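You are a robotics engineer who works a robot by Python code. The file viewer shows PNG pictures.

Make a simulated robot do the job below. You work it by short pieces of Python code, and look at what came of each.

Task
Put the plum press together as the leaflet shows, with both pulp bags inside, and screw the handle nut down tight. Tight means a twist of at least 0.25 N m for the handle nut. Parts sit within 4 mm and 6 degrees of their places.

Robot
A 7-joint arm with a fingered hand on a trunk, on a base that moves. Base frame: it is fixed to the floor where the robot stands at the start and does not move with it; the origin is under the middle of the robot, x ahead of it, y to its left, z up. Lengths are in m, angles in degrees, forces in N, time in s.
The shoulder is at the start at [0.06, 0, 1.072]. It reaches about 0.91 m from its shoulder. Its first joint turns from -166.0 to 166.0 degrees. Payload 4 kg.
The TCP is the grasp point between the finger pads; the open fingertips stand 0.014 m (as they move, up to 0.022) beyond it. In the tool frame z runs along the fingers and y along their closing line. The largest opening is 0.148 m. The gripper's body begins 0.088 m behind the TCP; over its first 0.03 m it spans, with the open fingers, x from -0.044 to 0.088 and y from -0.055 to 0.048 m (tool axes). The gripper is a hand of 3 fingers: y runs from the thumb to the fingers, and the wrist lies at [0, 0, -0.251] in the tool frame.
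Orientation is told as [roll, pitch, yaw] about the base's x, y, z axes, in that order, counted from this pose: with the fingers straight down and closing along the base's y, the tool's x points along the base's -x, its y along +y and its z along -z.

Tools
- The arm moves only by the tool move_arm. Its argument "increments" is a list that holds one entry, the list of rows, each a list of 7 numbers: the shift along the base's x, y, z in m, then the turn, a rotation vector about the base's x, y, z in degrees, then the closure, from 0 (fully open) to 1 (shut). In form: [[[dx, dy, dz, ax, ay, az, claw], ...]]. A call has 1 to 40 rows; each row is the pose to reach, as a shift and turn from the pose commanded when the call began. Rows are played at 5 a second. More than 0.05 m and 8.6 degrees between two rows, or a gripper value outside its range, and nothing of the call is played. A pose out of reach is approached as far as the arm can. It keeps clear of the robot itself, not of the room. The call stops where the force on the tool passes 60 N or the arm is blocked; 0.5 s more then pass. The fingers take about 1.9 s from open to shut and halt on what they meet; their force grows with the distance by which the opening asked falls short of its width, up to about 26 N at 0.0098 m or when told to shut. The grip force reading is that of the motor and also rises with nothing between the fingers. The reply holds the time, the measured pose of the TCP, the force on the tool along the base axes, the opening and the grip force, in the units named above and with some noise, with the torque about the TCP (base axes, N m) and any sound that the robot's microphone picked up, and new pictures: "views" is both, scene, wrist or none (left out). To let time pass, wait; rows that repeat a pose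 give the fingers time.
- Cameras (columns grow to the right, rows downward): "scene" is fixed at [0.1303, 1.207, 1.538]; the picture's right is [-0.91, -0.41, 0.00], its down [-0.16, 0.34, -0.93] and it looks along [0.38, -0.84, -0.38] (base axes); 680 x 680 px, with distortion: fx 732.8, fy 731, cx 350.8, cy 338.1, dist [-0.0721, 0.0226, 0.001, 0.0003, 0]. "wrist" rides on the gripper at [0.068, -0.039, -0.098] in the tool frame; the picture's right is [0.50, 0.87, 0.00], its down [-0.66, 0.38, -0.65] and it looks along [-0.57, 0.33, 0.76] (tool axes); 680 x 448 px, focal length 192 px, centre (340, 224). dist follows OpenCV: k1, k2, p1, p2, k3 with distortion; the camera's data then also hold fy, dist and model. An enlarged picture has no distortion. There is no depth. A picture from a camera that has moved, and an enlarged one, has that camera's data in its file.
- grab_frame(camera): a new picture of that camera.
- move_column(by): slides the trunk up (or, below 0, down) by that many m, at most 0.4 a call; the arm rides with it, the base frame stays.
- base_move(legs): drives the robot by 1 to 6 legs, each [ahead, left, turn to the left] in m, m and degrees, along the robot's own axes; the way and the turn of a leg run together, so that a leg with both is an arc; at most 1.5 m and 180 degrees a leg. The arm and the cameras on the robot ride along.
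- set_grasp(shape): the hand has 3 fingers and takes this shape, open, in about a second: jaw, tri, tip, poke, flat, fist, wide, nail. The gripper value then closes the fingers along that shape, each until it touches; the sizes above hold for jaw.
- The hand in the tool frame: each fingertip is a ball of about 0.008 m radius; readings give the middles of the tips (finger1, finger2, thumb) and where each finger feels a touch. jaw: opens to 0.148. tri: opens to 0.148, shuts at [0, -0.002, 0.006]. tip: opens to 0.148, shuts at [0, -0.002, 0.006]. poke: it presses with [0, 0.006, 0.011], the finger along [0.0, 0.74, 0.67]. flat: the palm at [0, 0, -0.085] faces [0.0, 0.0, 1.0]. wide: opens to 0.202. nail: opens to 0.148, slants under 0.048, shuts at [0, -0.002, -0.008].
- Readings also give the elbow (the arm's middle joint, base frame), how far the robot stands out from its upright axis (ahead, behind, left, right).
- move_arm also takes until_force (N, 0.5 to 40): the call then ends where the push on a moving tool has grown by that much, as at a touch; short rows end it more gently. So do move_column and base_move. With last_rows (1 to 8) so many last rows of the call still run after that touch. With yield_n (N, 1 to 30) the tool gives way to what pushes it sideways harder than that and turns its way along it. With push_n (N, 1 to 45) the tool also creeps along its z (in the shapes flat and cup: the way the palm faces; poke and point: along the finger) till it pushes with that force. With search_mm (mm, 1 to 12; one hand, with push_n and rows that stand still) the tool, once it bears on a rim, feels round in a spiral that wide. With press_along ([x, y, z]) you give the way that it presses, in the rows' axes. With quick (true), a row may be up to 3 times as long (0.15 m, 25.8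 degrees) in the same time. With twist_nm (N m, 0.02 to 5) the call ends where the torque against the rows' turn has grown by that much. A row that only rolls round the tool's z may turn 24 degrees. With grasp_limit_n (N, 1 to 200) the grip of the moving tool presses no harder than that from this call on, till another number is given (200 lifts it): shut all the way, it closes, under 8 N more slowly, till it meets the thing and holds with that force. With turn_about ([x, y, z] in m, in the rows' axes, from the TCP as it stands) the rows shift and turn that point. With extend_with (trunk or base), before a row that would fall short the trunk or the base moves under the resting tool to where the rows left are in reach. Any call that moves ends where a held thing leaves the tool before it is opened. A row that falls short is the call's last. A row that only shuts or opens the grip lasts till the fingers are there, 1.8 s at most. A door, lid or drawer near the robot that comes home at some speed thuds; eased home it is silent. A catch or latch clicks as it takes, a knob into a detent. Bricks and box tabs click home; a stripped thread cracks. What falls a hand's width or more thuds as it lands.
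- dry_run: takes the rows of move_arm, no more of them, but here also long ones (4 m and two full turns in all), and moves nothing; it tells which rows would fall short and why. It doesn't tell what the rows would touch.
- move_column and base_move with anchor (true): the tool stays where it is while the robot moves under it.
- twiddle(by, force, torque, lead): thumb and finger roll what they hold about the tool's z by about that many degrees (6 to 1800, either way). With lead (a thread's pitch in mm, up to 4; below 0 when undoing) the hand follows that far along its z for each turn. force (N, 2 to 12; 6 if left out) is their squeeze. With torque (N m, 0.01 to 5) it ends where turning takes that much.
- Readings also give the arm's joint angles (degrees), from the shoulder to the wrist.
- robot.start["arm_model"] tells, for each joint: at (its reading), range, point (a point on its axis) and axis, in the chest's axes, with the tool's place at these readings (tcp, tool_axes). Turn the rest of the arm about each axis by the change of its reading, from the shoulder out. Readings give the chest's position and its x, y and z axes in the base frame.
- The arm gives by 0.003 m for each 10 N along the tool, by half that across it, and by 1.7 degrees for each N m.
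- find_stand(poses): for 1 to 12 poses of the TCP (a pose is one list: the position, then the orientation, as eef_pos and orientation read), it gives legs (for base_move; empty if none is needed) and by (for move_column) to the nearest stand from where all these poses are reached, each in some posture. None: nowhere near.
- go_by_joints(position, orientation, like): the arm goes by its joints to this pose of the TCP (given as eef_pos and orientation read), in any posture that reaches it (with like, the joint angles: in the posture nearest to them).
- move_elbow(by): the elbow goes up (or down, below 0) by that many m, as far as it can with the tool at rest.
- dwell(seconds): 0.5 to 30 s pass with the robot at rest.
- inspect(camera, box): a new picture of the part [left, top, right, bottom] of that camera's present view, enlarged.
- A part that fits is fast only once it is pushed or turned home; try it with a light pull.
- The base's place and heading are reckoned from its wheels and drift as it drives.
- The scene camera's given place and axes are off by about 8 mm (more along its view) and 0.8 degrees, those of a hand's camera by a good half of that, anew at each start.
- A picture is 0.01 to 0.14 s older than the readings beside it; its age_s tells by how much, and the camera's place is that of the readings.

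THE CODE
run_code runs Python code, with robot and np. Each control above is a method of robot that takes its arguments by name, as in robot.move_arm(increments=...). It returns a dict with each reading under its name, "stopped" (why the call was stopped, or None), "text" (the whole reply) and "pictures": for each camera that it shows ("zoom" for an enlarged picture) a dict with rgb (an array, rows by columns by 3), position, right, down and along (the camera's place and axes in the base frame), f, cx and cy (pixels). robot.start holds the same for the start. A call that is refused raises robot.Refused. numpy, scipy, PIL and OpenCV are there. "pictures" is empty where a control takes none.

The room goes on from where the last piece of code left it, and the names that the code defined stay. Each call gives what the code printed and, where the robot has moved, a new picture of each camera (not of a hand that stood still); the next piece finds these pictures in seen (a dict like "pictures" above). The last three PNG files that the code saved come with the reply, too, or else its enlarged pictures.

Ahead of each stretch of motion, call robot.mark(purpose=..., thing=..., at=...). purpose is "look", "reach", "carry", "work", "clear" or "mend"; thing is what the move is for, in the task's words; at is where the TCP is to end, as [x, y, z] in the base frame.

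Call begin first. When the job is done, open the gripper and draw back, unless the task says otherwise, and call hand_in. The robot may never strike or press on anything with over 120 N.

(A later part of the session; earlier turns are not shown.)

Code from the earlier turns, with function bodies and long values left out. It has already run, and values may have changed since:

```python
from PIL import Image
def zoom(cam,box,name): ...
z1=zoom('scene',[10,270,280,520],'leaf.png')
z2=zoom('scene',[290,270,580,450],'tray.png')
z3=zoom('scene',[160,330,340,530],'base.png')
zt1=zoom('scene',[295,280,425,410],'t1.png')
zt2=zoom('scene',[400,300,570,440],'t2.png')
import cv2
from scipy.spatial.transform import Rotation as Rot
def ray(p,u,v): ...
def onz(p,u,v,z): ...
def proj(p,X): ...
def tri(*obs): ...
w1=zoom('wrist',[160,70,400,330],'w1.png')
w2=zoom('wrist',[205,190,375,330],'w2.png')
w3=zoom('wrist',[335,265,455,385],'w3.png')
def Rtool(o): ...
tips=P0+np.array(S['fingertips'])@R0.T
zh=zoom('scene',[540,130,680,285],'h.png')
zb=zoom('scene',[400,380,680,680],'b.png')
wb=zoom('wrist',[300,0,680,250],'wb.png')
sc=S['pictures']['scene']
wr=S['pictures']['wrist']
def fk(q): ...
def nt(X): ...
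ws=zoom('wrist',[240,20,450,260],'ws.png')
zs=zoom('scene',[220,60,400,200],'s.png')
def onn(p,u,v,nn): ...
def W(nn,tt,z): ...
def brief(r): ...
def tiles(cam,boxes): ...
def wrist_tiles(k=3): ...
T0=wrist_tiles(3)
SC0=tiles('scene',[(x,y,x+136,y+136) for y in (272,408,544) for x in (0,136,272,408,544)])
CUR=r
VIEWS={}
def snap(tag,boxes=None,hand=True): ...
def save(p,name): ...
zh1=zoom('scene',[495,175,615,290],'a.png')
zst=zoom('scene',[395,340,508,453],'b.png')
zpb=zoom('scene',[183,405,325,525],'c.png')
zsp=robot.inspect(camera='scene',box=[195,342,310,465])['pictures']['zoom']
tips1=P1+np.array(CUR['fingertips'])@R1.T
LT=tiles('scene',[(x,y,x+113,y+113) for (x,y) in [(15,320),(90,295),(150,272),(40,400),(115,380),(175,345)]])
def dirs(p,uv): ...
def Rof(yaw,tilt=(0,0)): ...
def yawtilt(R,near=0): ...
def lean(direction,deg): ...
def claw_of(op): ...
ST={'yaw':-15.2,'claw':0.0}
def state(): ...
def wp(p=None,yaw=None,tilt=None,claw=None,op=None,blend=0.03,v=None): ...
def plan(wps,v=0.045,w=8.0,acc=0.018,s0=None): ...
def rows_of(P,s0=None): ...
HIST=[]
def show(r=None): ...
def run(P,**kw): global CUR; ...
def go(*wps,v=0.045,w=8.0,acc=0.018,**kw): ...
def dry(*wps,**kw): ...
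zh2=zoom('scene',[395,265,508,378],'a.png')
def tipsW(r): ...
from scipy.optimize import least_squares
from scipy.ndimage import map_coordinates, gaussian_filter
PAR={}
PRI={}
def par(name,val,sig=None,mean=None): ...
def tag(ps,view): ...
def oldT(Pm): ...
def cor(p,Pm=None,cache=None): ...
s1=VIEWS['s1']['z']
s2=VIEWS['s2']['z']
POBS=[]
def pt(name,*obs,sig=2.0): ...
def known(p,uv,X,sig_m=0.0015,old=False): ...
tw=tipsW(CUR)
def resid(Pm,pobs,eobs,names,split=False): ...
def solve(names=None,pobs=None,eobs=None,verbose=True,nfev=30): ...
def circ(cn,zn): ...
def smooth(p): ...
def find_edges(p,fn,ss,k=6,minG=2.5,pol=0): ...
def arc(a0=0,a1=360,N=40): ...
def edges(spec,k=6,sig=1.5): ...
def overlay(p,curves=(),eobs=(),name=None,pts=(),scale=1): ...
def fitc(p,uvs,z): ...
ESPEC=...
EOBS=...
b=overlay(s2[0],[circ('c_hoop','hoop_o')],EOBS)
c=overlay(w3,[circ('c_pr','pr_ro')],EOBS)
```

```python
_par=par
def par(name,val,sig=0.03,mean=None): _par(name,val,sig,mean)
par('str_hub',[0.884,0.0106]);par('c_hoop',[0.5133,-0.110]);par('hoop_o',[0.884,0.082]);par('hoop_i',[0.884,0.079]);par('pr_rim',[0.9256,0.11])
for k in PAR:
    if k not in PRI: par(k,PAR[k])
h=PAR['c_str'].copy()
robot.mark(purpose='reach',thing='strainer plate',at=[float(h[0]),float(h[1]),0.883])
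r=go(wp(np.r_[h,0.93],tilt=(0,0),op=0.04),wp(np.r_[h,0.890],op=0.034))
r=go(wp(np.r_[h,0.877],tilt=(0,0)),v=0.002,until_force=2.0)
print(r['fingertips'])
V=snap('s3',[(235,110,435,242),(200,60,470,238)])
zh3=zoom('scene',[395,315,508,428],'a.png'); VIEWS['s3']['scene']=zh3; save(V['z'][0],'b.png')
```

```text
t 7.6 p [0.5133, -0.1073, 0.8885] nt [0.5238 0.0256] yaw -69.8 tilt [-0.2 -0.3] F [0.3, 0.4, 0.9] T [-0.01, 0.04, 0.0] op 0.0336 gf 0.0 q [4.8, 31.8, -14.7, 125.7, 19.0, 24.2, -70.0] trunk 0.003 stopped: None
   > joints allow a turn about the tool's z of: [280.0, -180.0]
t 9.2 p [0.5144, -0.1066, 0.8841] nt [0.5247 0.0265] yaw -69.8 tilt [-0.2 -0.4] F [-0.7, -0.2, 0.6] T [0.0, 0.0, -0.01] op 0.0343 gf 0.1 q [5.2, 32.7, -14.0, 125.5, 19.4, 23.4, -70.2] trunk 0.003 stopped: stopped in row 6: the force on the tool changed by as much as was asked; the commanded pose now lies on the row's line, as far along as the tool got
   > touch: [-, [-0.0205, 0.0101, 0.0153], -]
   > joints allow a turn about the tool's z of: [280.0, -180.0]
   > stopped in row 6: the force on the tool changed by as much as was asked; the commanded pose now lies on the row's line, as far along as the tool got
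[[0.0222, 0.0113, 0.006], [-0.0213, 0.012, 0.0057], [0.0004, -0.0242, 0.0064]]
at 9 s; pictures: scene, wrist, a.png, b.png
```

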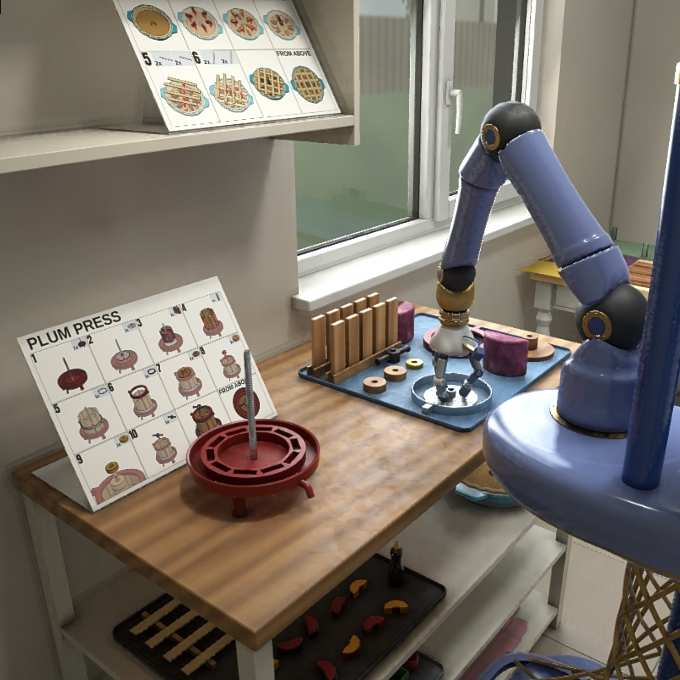

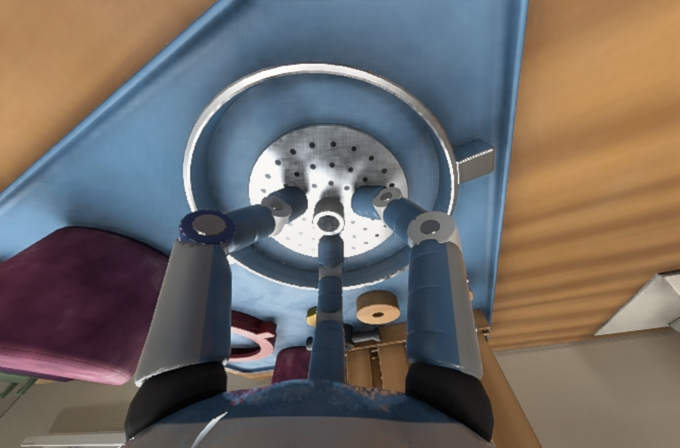

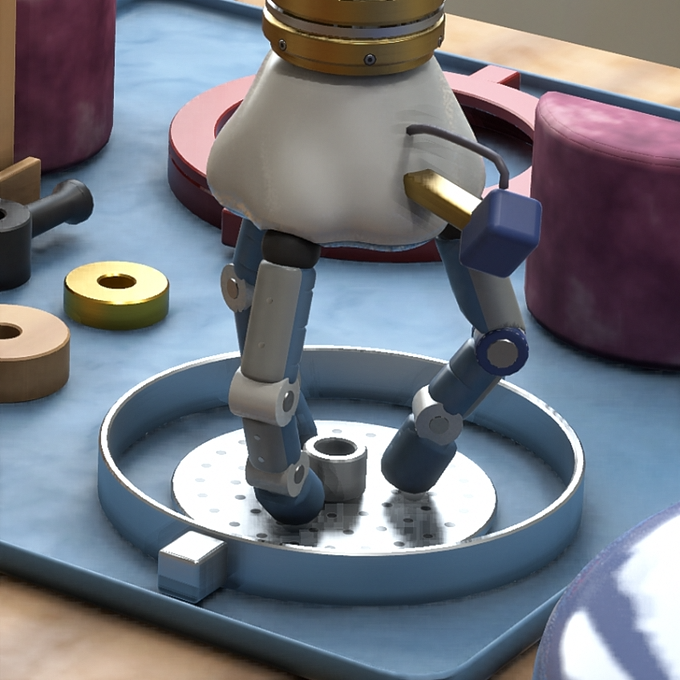

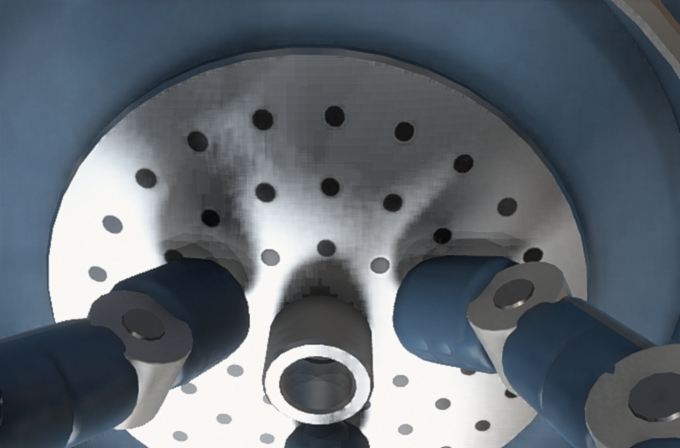

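```python
p=np.r_[h,0.8846]
r=run(np.array([np.r_[p,-70,0,0,1.0]]*2),grasp_limit_n=7); print(r['fingertips'])
sp=PAR['c_pr'].copy()
w_=[wp(np.r_[h,0.95],tilt=(0,0),blend=0.04),wp(np.r_[sp+np.array([-0.05,-0.11]),1.138],blend=0.06),wp(np.r_[sp,1.134],yaw=-66)]
dry(*w_)
```

```text
t 10.1 p [0.5134, -0.1066, 0.8834] nt [0.5237 0.0263] yaw -69.9 tilt [ 0.2 -0. ] F [1.3, 0.7, 2.1] T [-0.02, -0.05, -0.03] op 0.0166 gf 3.4 q [5.4, 32.7, -14.0, 125.1, 19.4, 24.2, -70.3] trunk 0.003 stopped: None
   > touch: [[0.0093, 0.0056, 0.0061], [-0.0099, 0.0044, 0.0096], [-0.002, -0.0115, 0.0063]]
   > joints allow a turn about the tool's z of: [280.0, -180.0]
[[0.0152, 0.009, 0.0065], [-0.0142, 0.0079, 0.0066], [-0.0003, -0.0181, 0.0055]]
15 rows
every row is in reach
fingertips at the last pose, as now bent (base frame): [[0.722, 0.337, 1.128], [0.733, 0.31, 1.128], [0.703, 0.312, 1.129]]
at 10 s; pictures: scene, wrist
```

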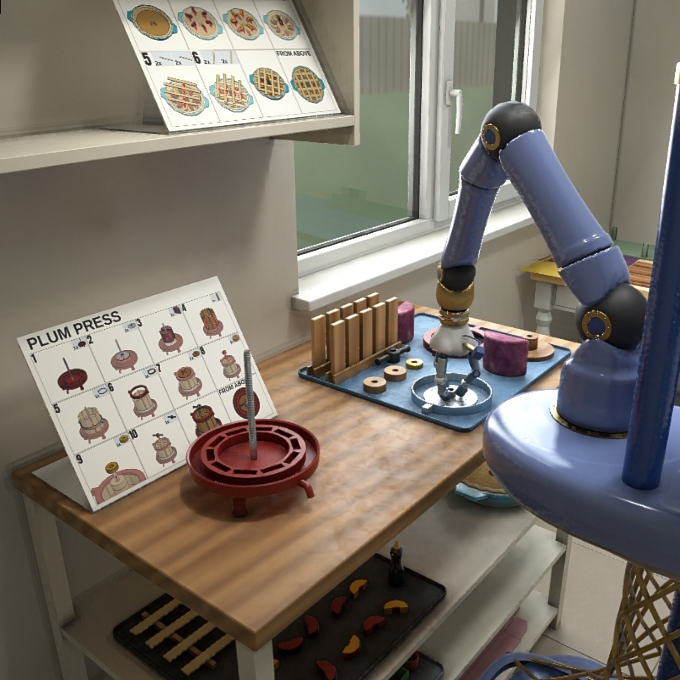

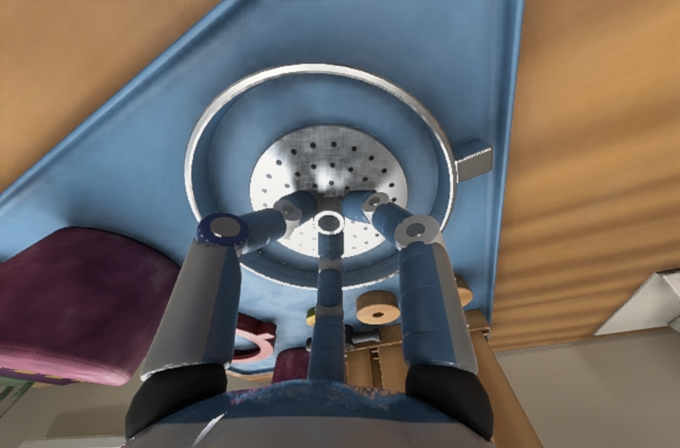

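```python
robot.mark(purpose='carry',thing='strainer plate',at=[float(sp[0]),float(sp[1]),0.935])
r=go(*w_); print(r['fingertips'])
V=snap('s4',[(250,30,420,142),(235,110,435,242)])
zh4=zoom('scene',[190,260,320,390],'a.png'); VIEWS['s4']['scene']=zh4; save(V['z'][0],'b.png'); save(V['z'][1],'c.png')
```

```text
t 13.7 p [0.7211, 0.3206, 1.1354] nt [0.617 0.492] yaw -66.4 tilt [0.1 0.3] F [0.3, 0.4, -1.3] T [0.01, 0.01, 0.0] op 0.0196 gf 6.9 q [-43.1, 39.4, -8.1, 58.2, 5.4, 83.0, -2.7] trunk 0.003 stopped: None
   > touch: [[0.009, 0.0039, 0.0052], [-0.009, 0.003, 0.0057], [-0.001, -0.0114, 0.0039]]
   > joints allow a turn about the tool's z of: [190.0, -180.0]
[[0.0141, 0.0085, 0.0045], [-0.0122, 0.0062, 0.0063], [0.0, -0.0185, 0.0043]]
at 14 s; pictures: scene, wrist, a.png, b.png, c.png
```

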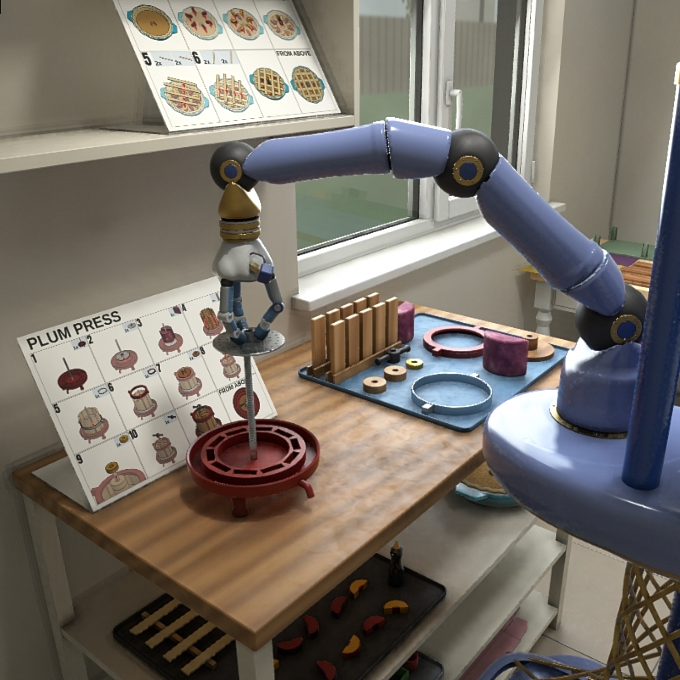

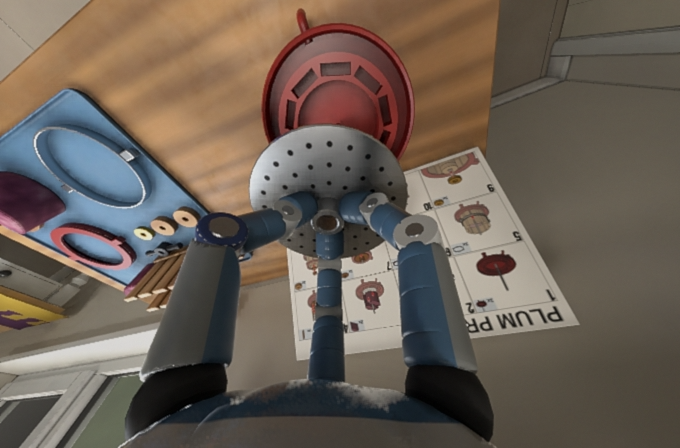

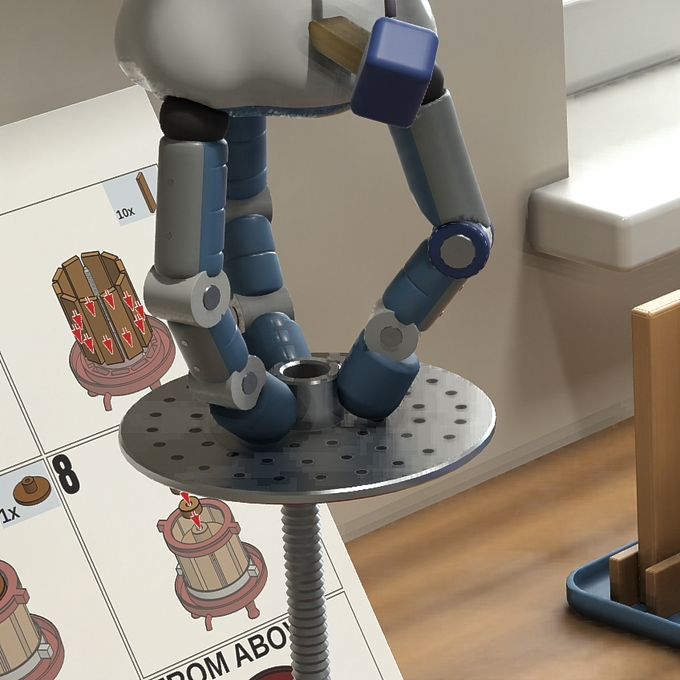

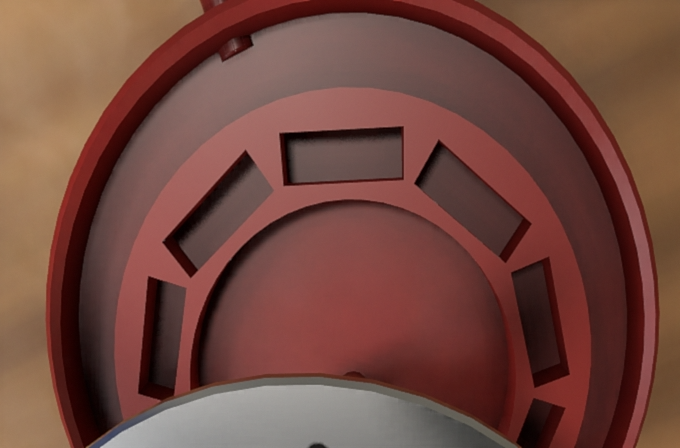

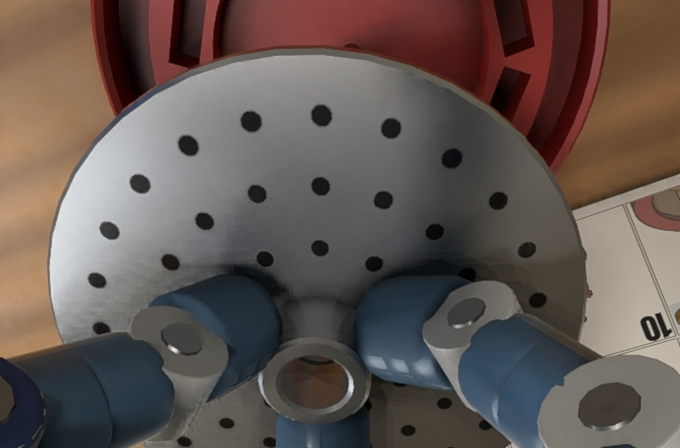

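```python
def reg(k):
    V=VIEWS[k]; tag([V['full']]+V['z'],k)
    if 'scene' in V: tag([V['scene']],'scene')
    return V['z']
def more(k,boxes):
    ps=tiles('wrist',[[int(x) for x in b] for b in boxes]); tag(ps,k); VIEWS[k]['z']+=ps; return ps
s3=reg('s3'); s4=reg('s4'); more('s4',[(20,130,220,262),(110,200,280,312),(410,140,590,335)])
cs=[onz(cor(s4[0]),u,v,0.9256)[:2]-PAR['c_pr'] for u,v in [(279,133),(403,126),(404,180),(284,186)]]
m=np.mean(cs,0); print(np.degrees(np.arctan2(m[1],m[0])),np.linalg.norm(m),np.linalg.norm(cs[0]-cs[1]),np.linalg.norm(cs[1]-cs[2]))
par('slot',[np.arctan2(m[1],m[0]),np.linalg.norm(m)-0.0075,np.linalg.norm(m)+0.0075,0.018],0.03)
def slot_edge(i,e):
    def fn(Pm,s):
        ph,ri,ro,w=Pm['slot']; a=ph+i*np.pi/5; er=np.array([np.cos(a),np.sin(a)]); et=np.array([-er[1],er[0]])
        C=[(ri,-w),(ri,w),(ro,w),(ro,-w)]; A=np.array(C[e]);B=np.array(C[(e+1)%4]); L=A[None]+(B-A)[None]*s[:,None]
        return np.c_[Pm['c_pr']+L[:,:1]*er+L[:,1:]*et,np.full(len(s),Pm['pr_ro'][0])]
    return fn
def slot_poly(i): return np.vstack([slot_edge(i,e)(PAR,np.array([0,1.])) for e in range(4)])
def slot_spec(p,ids): return [(p,slot_edge(i,e),np.linspace(.2,.8,4 if e%2==0 else 3),'slot') for i in ids for e in range(4)]
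a=overlay(s4[0],[slot_poly(i) for i in range(10)]+[circ('c_pr','pr_ro'),circ('c_pr','pr_ri')],name='a.png')
a=overlay(zpb,[slot_poly(i) for i in range(10)],name='b.png')
Image.fromarray(np.vstack([overlay(s4[2],pts=[PAR[k] for k in ('blockA','blockB','washer')]),overlay(s4[3],pts=[PAR[k] for k in ('blockA','blockB','washer','sfl','sbl','nut')])])).save('c.png')
```

```text
141.16901255286862 0.07196455183341807 0.03762575421007284 0.012924091217097438
at 14 s; pictures: a.png, b.png, c.png
```

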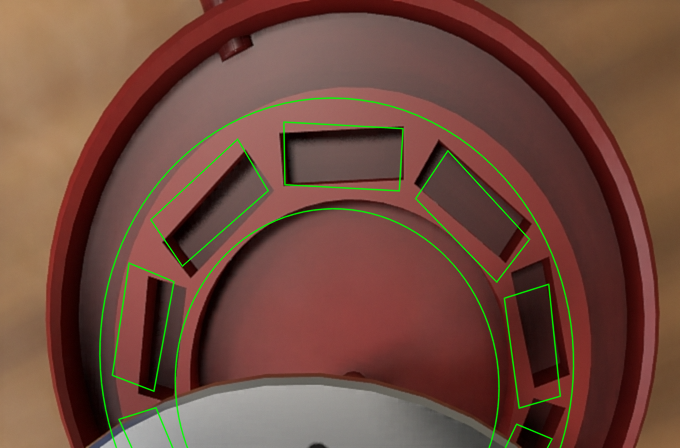

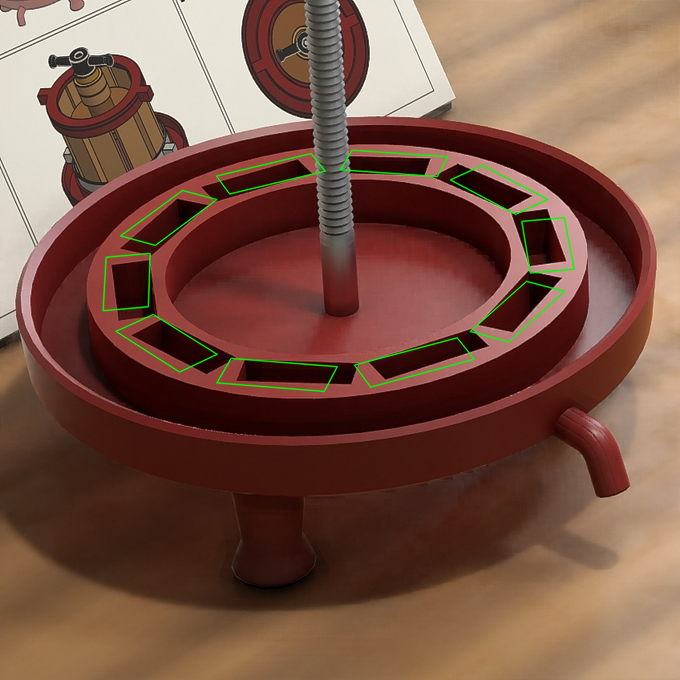

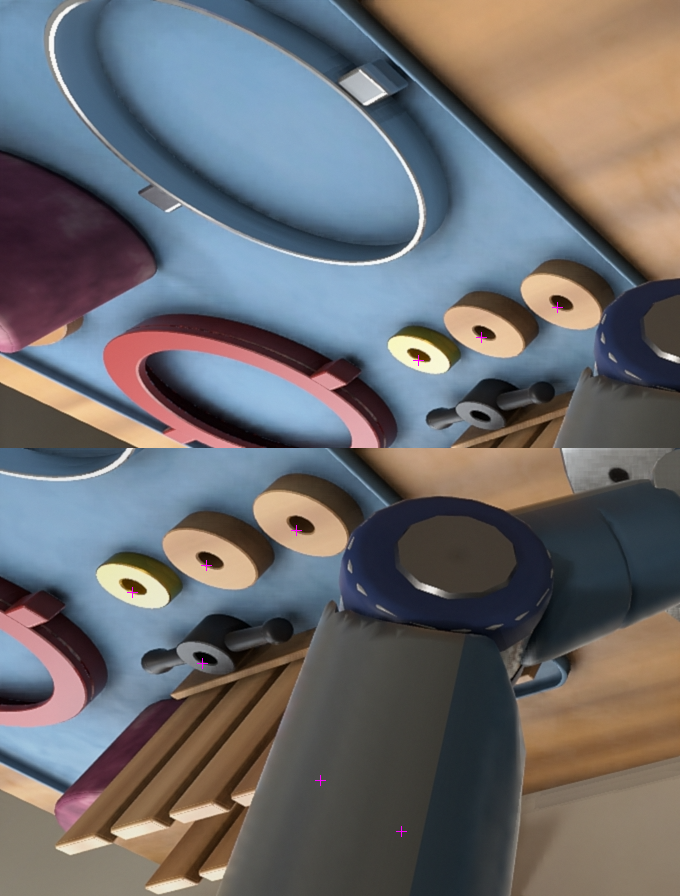

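```python
def fpt(p,uv,fn,sig=1.5,nm='f'): POBS.append((p,np.array([uv],float),fn,sig,nm))
def corner(i,c): return lambda Pm: slot_edge(i,c)(Pm,np.array([0.]))
PAR['slot'][:]=[np.radians(146),0.0635,0.076,0.0187]; PRI['slot']=(PAR['slot'].copy(),np.array([.2,.02,.02,.02]))
# picture right is toward smaller angles here
for i,L in {0:[(404,180),(284,186),(279,133),(403,126)],1:[(273,188),(191,277),(162,242),(247,150)],-1:[(506,262),(414,184),(439,139),(532,222)]}.items():
    for c,uv in enumerate(L): fpt(s4[0],uv,corner(i,c),2,'sc')
pt('blockA',(s4[3],209,112));pt('blockB',(s4[3],301,74));pt('washer',(s4[3],132,138));pt('nut',(s4[3],205,210));pt('sbr',(s4[3],172,437),sig=3);pt('sfr',(s4[3],84,397),sig=3)
pt('hub4',(zh4,307,371),(s4[1],315,382))
pt('hub',(s3[0],318,385))
PRI['str_disc']=(np.array([0.8688,0.055]),np.array([0.0007,0.01]))
ESPEC+=[(s3[0],circ('c_str','str_disc'),arc(N=30),'disc')]
_=solve(verbose=False)
ESPEC+=[(s4[0],circ('c_pr','pr_ro'),arc(50,240,25),'ro'),(s4[0],circ('c_pr','pr_ri'),arc(55,235,25),'ri')]+slot_spec(s4[0],[-2,-1,0,1,2])+slot_spec(zpb,range(10))
for k in (6,3):
    EOBS=edges(ESPEC,k); SD=solve(verbose=2*(k==3))
a=overlay(s4[0],[slot_poly(i) for i in range(10)]+[circ('c_pr','pr_ro'),circ('c_pr','pr_ri')],name='a.png')
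a=overlay(zpb,[slot_poly(i) for i in range(10)],name='b.png')
for o,rr in zip(POBS,resid(PAR,POBS,[],[],True)): print(o[4],o[0]['view'],np.round(rr*o[3],1),end='; ')
```

```text
cost 113.1 n 762
  scene [-0.0165  0.0036 -0.0053  0.0118  0.0025  0.0089] +- [0.0027 0.0015 0.0021 0.001  0.0018 0.001 ]
  wrist [ 0.0078 -0.0037 -0.0009  0.0035  0.0007 -0.0019] +- [0.0007 0.0006 0.0008 0.0012 0.0014 0.0018]
  old [ 0.002   0.0007 -0.0039] +- [0.0008 0.0013 0.0022]
  v_s0 [ 0.      0.     -0.      0.0002  0.0002 -0.0001] +- [0.0003 0.0003 0.0003 0.0008 0.0008 0.0009]
  v_s1 [-0.0001 -0.     -0.0001 -0.0002  0.0005  0.    ] +- [0.0003 0.0003 0.0003 0.0008 0.0008 0.0008]
  v_s2 [ 0.0003  0.0003  0.      0.0005 -0.0004  0.0003] +- [0.0002 0.0002 0.0003 0.0008 0.0008 0.0009]
  washer [ 0.6356 -0.229   0.8763] +- [0.0009 0.0012 0.001 ]
  blockA [ 0.6544 -0.1573  0.8819] +- [0.0008 0.001  0.001 ]
  blockB [ 0.6735 -0.085   0.8813] +- [0.0008 0.0009 0.0009]
  nut [ 0.6922 -0.2407  0.8902] +- [0.001  0.0012 0.0011]
  hub [ 0.5137 -0.1049  0.8835] +- [0.0007 0.0008 0.0009]
  sfl [ 0.7629 -0.0946  0.998 ] +- [0.0018 0.0026 0.0016]
  sfr [ 0.7146 -0.2849  0.9984] +- [0.0013 0.0016 0.0012]
  sbr [ 0.7679 -0.2991  0.9982] +- [0.0015 0.0017 0.0013]
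  sbl [ 0.8168 -0.1088  0.9983] +- [0.002  0.0028 0.0017]
  c_str [ 0.5137 -0.1051] +- [0.0005 0.0006]
  str_disc [0.8678 0.0552] +- [0.0005 0.0001]
  str_hub [0.884  0.0106] +- [0.03 0.03]
  str_hole [0.8836 0.0074] +- [0.0006 0.0001]
  c_hoop [ 0.5133 -0.11  ] +- [0.03 0.03]
  hoop_o [0.884 0.082] +- [0.03 0.03]
  hoop_i [0.884 0.079] +- [0.03 0.03]
  c_pr [0.7208 0.327 ] +- [0.0008 0.0008]
  pr_ro [0.9263 0.0858] +- [0.0009 0.0002]
  pr_ri [0.9262 0.0593] +- [0.0009 0.0001]
  pr_rim [0.9256 0.11  ] +- [0.03 0.03]
  sp_z [0.9083 1.1025] +- [0.0011 0.0009]
  v_s3 [-0.      0.     -0.0002  0.0001  0.     -0.    ] +- [0.0002 0.0002 0.0003 0.0008 0.0008 0.0009]
  v_s4 [-0.0002 -0.0003  0.0003 -0.0012 -0.     -0.0002] +- [0.0003 0.0003 0.0003 0.0008 0.0008 0.0008]
  slot [2.5495 0.0635 0.0762 0.0188] +- [0.0019 0.0002 0.0002 0.0001]
  hub4 [0.721  0.3205 1.1329] +- [0.0011 0.0012 0.0013]
washer scene [ 0.5 -0.7]; washer s0 [0.1 0.1]; washer s1 [ 0.6 -0.9]; blockA scene [0.6 0.6]; blockA s0 [ 0.1 -0.3]; blockA s1 [0.2 0.1]; blockA s2 [0.3 0.5]; blockB scene [0.1 0.5]; blockB s0 [ 0.1 -0.5]; blockB s1 [-0.1 -0. ]; blockB s2 [ 0.3 -0.6]; nut scene [-0.3 -0.1]; nut s0 [ 0.1 -0.5]; nut s1 [ 0. -0.]; hub scene [0.1 0.1]; hub s0 [0.3 1. ]; hub s1 [0.2 0.9]; hub s2 [0.4 0.7]; sfl scene [0.1 0.2]; sfl s0 [-0.2  0.4]; sfr scene [-1.5  0.3]; sfr s0 [-0.6 -3.1]; sfr s1 [0.5 1.1]; sbr scene [-1.5 -0. ]; sbr s0 [-0.8 -2.6]; sbr s1 [ 1. -0.]; sbl scene [-0.3 -1. ]; sbl s0 [ 0.8 -2.3]; tip scene [-5.2  4.6]; tip scene [4.4 4.2]; tip scene [-0.6  4.3]; tip scene [-2.9  4.5]; tip scene [8.2 2.9]; tip scene [1.7 4. ]; tip scene [  4.9 -13.7]; tip scene [-7.8 -4.6]; tip s2 [-4.3 25. ]; tip s2 [ 3.1 27.7]; tip s2 [ -1.6 -12.3]; sptop scene [-0.3  0. ]; spfoot scene [ 0.4 -0.1]; spfoot s0 [-0.4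 -1.6]; spfoot scene [-0.2 -0.5]; sc s4 [-0.7 -0.6]; sc s4 [-0.6 -0.5]; sc s4 [ 0.1 -0.3]; sc s4 [0.1 0.2]; sc s4 [0.5 2.2]; sc s4 [-0.6  0.6]; sc s4 [-0.1 -0.5]; sc s4 [-1.6 -0.7]; sc s4 [-0.6  0.8]; sc s4 [-0.3 -0.8]; sc s4 [-0.5  0.3]; sc s4 [-0.7  1.5]; blockA s4 [0.1 0.5]; blockB s4 [-0.4  3. ]; washer s4 [0.8 0.4]; nut s4 [-0.3  0. ]; sbr s4 [-1.4  0.6]; sfr s4 [-1.4  0. ]; hub4 scene [-4.1 -0.6]; hub4 s4 [-1.3 -0.8]; hub s3 [-0.7 -0.7];
at 14 s; pictures: a.png, b.png
```

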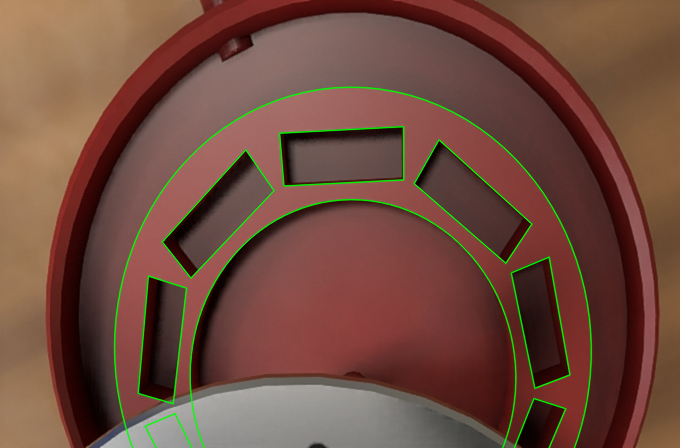

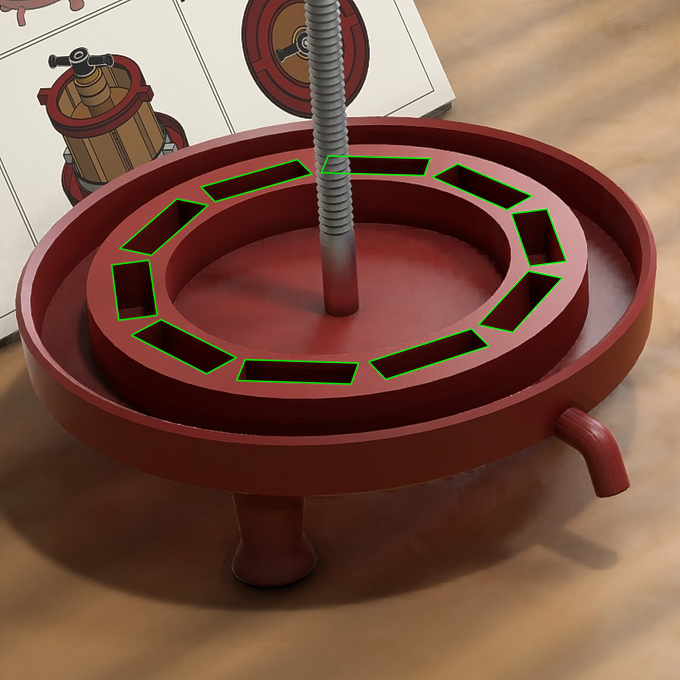

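```python
# keep the commanded pose by summing rows; take it from the readings only after a stop
CMD={'s':None}
def measured():
    y,tl=yawtilt(Rtool(CUR['orientation']),ST['yaw']); return np.r_[CUR['eef_pos'],y,tl,ST['claw']]
def state(): return (measured() if CMD['s'] is None else CMD['s']).copy()
def run(P,quiet=False,**kw):
    global CUR
    while len(P):
        part,P=P[:40],P[40:]
        r=robot.move_arm(increments=[rows_of(part)],**kw); CUR=r; ST['yaw']=part[-1][3]; ST['claw']=part[-1][6]; HIST.append(r)
        CMD['s']=part[-1].copy()
        m=measured(); e=m-CMD['s']
        if r['stopped'] or np.linalg.norm(e[:3])>0.004 or any(k in kw for k in ('push_n','yield_n','search_mm')): CMD['s']=m
        if r['stopped']: break
    if not quiet: show(r); print('   meas-cmd',np.round(e[:3]*1000,1),np.round(e[3:6],1))
    return r
def show(r=None):
    r=r or CUR; y,tl=yawtilt(Rtool(r['orientation']),ST['yaw'])
    print('t',r['clock'],'p',r['eef_pos'],'yaw %.1f'%y,'tilt',np.round(tl,1),'F',r['wrist_force'],'T',r['torque'],'op',r['opening'],'gf',r['grip_force'],'q',r['joint angles'],'trunk',r['trunk travel left (down, up)'][1]); print('   tips',r['fingertips'])
    known=('clock','eef_pos','orientation','wrist_force','torque','opening','grip_force','shape','fingertips','joint angles','elbow','trunk travel','robot x','stands out','chest','joints allow')
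    for l in r['text'].split('\n'):
        if not l.startswith(known): print('   >',l)
s=state(); d=PAR['c_pr']-PAR['hub4'][:2]; xy=s[:2]+d; print(d,xy)
r=go(wp(np.r_[xy,1.129],tilt=(0,0),blend=0.004),wp(np.r_[xy,1.075]),v=0.006,until_force=3)
```

```text
[-0.0002  0.0065] [0.7209 0.3271]
t 16.6 p [0.7201, 0.327, 1.074] yaw -66.3 tilt [-0.1 -0.3] F [-0.6, -0.4, -0.8] T [0.02, 0.0, -0.03] op 0.0188 gf 6.7 q [-44.1, 40.6, -7.7, 66.6, 5.0, 72.8, -2.0] trunk 0.003
   tips [[0.0137, 0.0072, 0.005], [-0.0122, 0.0062, 0.0063], [0.0, -0.0183, 0.0066]]
   > touch: [[0.0102, 0.0041, 0.0049], [-0.0089, 0.0042, 0.0067], [-0.0013, -0.0124, 0.0049]]
   meas-cmd [-0.8 -0.1 -1. ] [ 0.1 -0.1 -0.3]
at 17 s; pictures: scene, wrist
```

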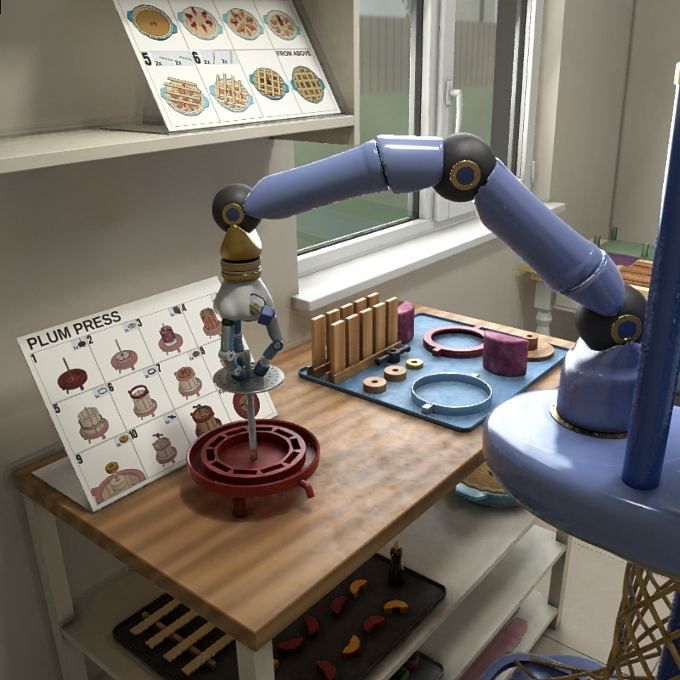

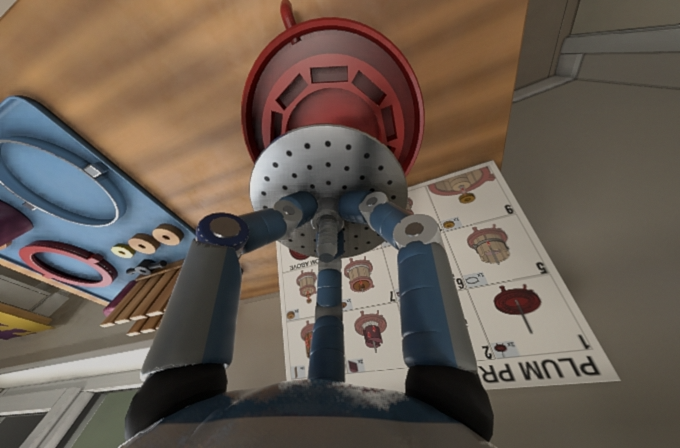

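```python
V=snap('s5',[(245,10,425,128),(270,170,383,245)]); s5=reg('s5')
s=state(); yaw=s[3]; u=np.array([np.cos(np.radians(yaw+90)),np.sin(np.radians(yaw+90))])
P=[]
for f_ in (0.06,0.2,0.38,0.56,0.74,0.9,1.0):
    th=31*f_; P.append(np.r_[s[:2]-u*0.007*f_**1.4,1.075-0.03*f_,yaw,lean(yaw-90,th),1.0])
print(robot.dry_run(increments=[rows_of(np.array(P))])['text'])
r=run(np.array(P),grasp_limit_n=3.5)
zz=zoom('scene',[190,290,340,440],'a.png'); save(s5[1],'b.png')
```

```text
every row is in reach
fingertips at the last pose, as now bent (base frame): [[0.715, 0.34, 1.044], [0.727, 0.315, 1.043], [0.702, 0.318, 1.03]]
t 18.4 p [0.7131, 0.3245, 1.0464] yaw -66.5 tilt [ 12.5 -28.6] F [0.7, 1.0, 2.6] T [-0.04, 0.06, -0.01] op 0.02 gf 3.4 q [-45.2, 22.9, -6.3, 109.0, 6.2, 17.1, -4.1] trunk 0.003
   tips [[0.015, 0.009, 0.0057], [-0.0154, 0.0086, 0.0073], [0.0003, -0.0146, 0.0034]]
   > touch: [[0.0091, 0.0074, 0.0053], [-0.0111, 0.006, 0.0058], [-0.0008, -0.0131, 0.0102]]
   meas-cmd [-1.3  0.2  1.4] [-0.1  0.1 -0.2]
at 18 s; pictures: scene, wrist, a.png, b.png
```

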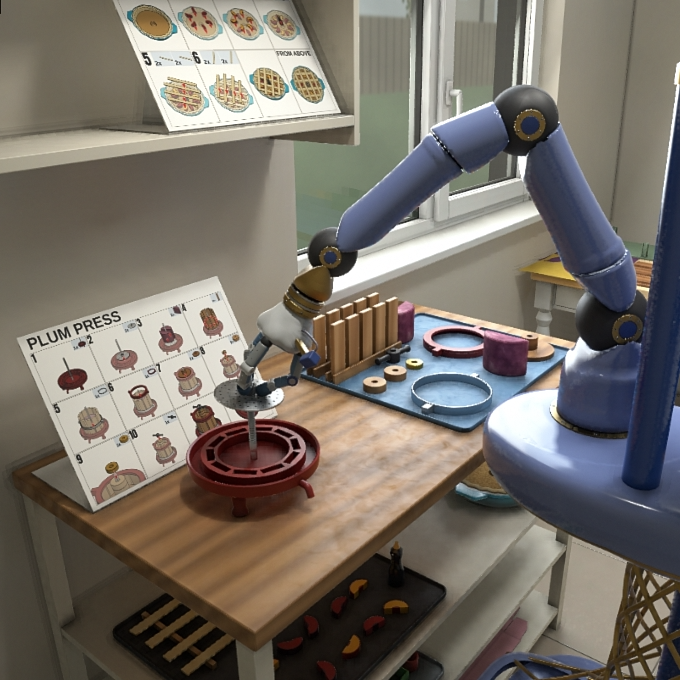

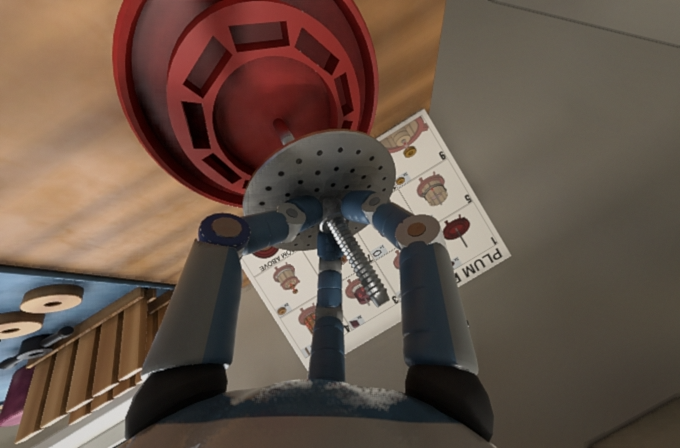

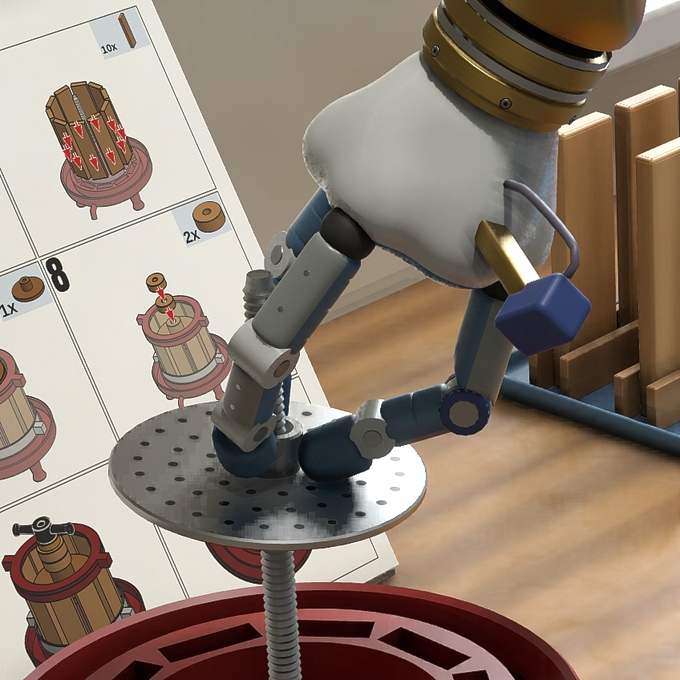

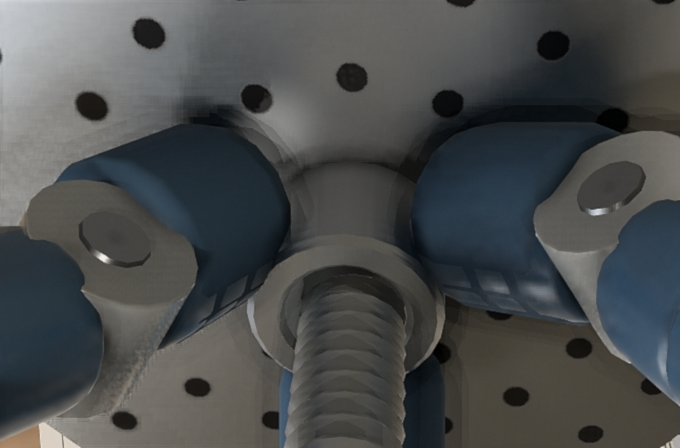

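```python
tag([zz],'scene')
V=snap('s6',[(160,0,400,158),(290,180,420,320)]); s6=reg('s6')
def spindle(): return np.array([np.r_[PAR['c_pr'],z] for z in PAR['sp_z']])
_=overlay(zz,[spindle(),circ('c_pr','pr_ro')],name='a.png')
Image.fromarray(np.vstack([overlay(s6[0],[spindle()]+[slot_poly(i) for i in range(10)]),overlay(s6[1],[spindle()])])).save('b.png')
def disc3(name,r):
    def fn(Pm,s):
        q=Pm[name]; Rr=Rot.from_rotvec([q[3],q[4],0]).as_matrix(); rr=r(Pm) if callable(r) else r
        return q[:3]+np.stack([rr*np.cos(s),rr*np.sin(s),0*s],1)@Rr.T
    return fn
par('tmp',[0.72,0.327,1.025,0,0],[.02,.02,.02,.3,.3])
uv=np.array([(109,462),(425,470),(280,541),(170,521),(380,524),(160,415),(395,438)],float)
fn=disc3('tmp',0.0548)
def fit_free(name,fn,obs):
    def res(x):
        Pm=dict(PAR);Pm[name]=x; out=[]
        ss=np.radians(np.arange(0,360,.25))
        for p,uv in obs:
            a=proj(cor(p),fn(Pm,ss)); d=np.roll(a,-1,0)-a; d/=np.linalg.norm(d,axis=1)[:,None]
            for q in np.array(uv,float):
                i=np.argmin(((a-q)**2).sum(1)); out.append((q-a[i])@[-d[i,1],d[i,0]])
        return np.r_[out,(x-PRI[name][0])/PRI[name][1]]
    s=least_squares(res,PAR[name],x_scale=1e-3,diff_step=None); PAR[name]=s.x; return s.x,np.round(s.fun,1)
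print(fit_free('tmp',fn,[(zz,uv),(VIEWS['s6']['full'],[(243,207),(262,160),(330,131),(380,143),(394,175)])]))
```

```text
(array([ 0.7211,  0.328 ,  1.0285,  0.0541, -0.1137]), array([ 2.1,  1.6,  0. ,  0.4, -1.1,  0.6, -0.8,  0.5,  2.5, -0.5, -0.1, -0.6,  0.1,  0.1,  0.2,  0.2, -0.4]))
at 18 s; pictures: a.png, b.png
```

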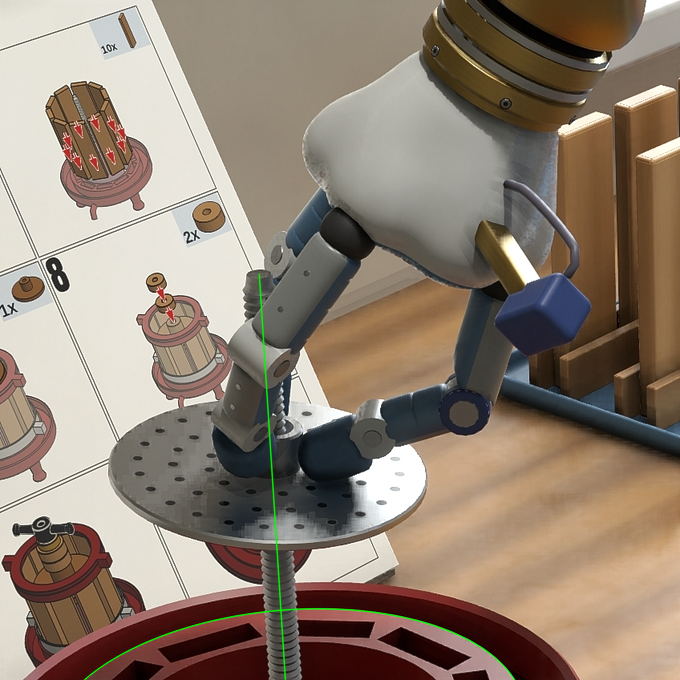

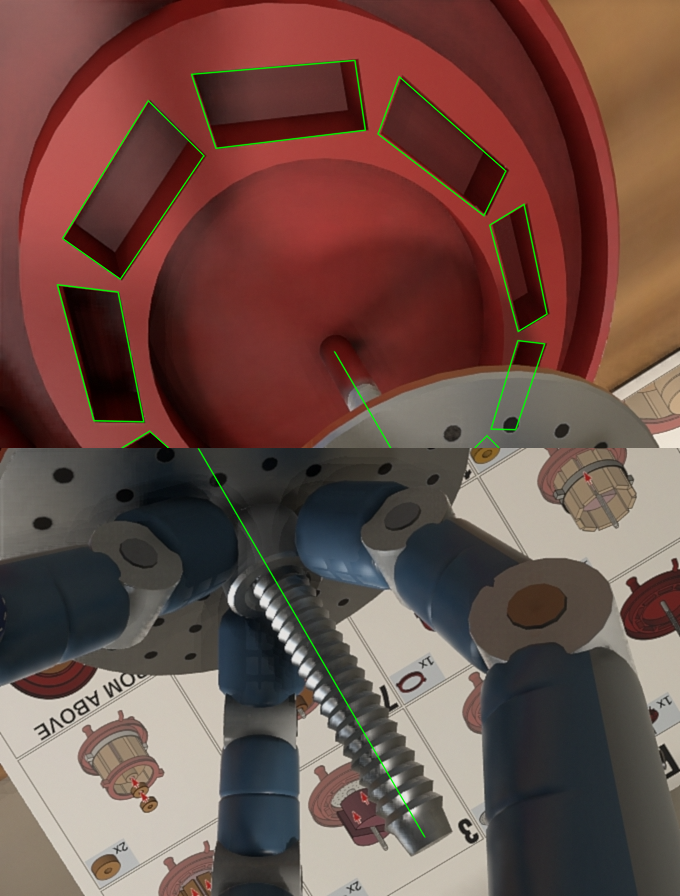

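```python
s=state(); xy=s[:2]+u*0.0015
r=go(wp(np.r_[xy,1.04],blend=0.003),wp(np.r_[xy,0.940]),v=0.008,until_force=4)
zz=zoom('scene',[180,350,350,520],'a.png')
```

```text
t 20.4 p [0.7144, 0.3251, 1.0123] yaw -66.5 tilt [ 12.4 -28.5] F [-0.5, 0.3, -0.3] T [0.0, 0.03, -0.01] op 0.0186 gf 4.1 q [-43.7, 26.6, -4.8, 109.8, 6.8, 12.6, -4.9] trunk 0.003
   tips [[0.0145, 0.0076, 0.0056], [-0.0112, 0.0054, 0.0047], [-0.0001, -0.0157, 0.004]]
   > touch: [[0.0061, 0.0048, 0.0027], [-0.0039, 0.0038, 0.004], -]
   > stopped in row 6: the held thing left the tool; the commanded pose is now the measured one
   meas-cmd [-1.4  0.2 72.3] [-0.1 -0.  -0.1]
at 21 s; pictures: scene, wrist, a.png
```

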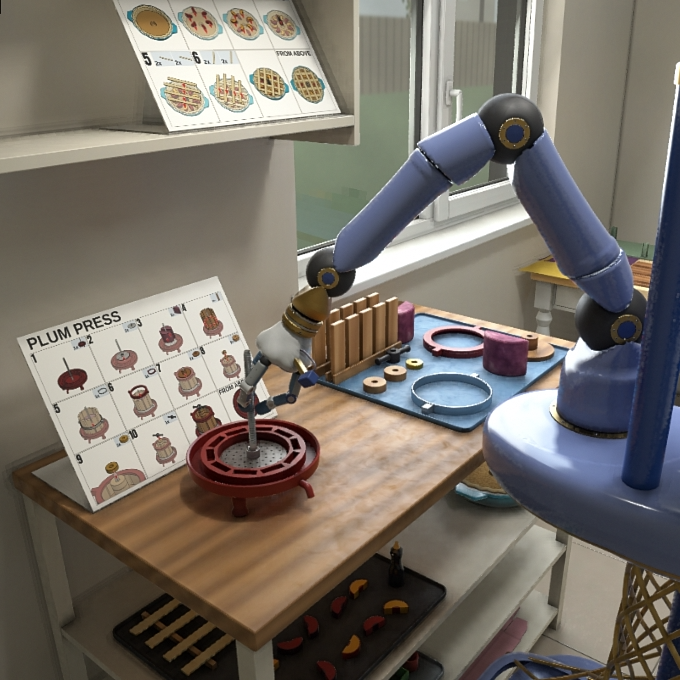

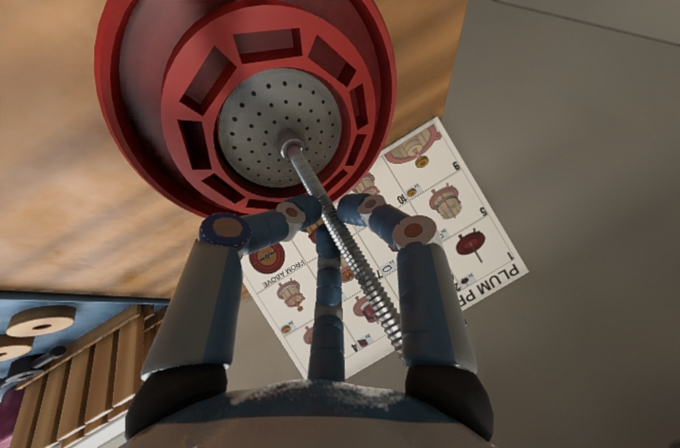

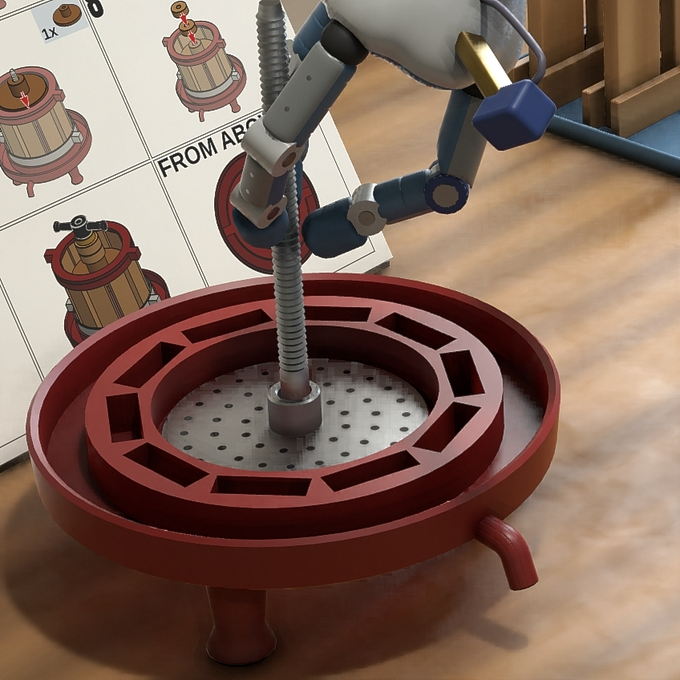

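```python
V=snap('s7',[(150,0,400,190)]); s7=reg('s7')
zb1=zoom('scene',[455,305,568,418],'a.png'); zb2=zoom('scene',[345,275,458,388],'b.png'); tag([zz,zb1,zb2],'scene')
Image.fromarray(np.vstack([s1[1]['rgb'],s2[5]['rgb']])).save('c.png')
```

```text
at 23 s; pictures: a.png, b.png, c.png
```

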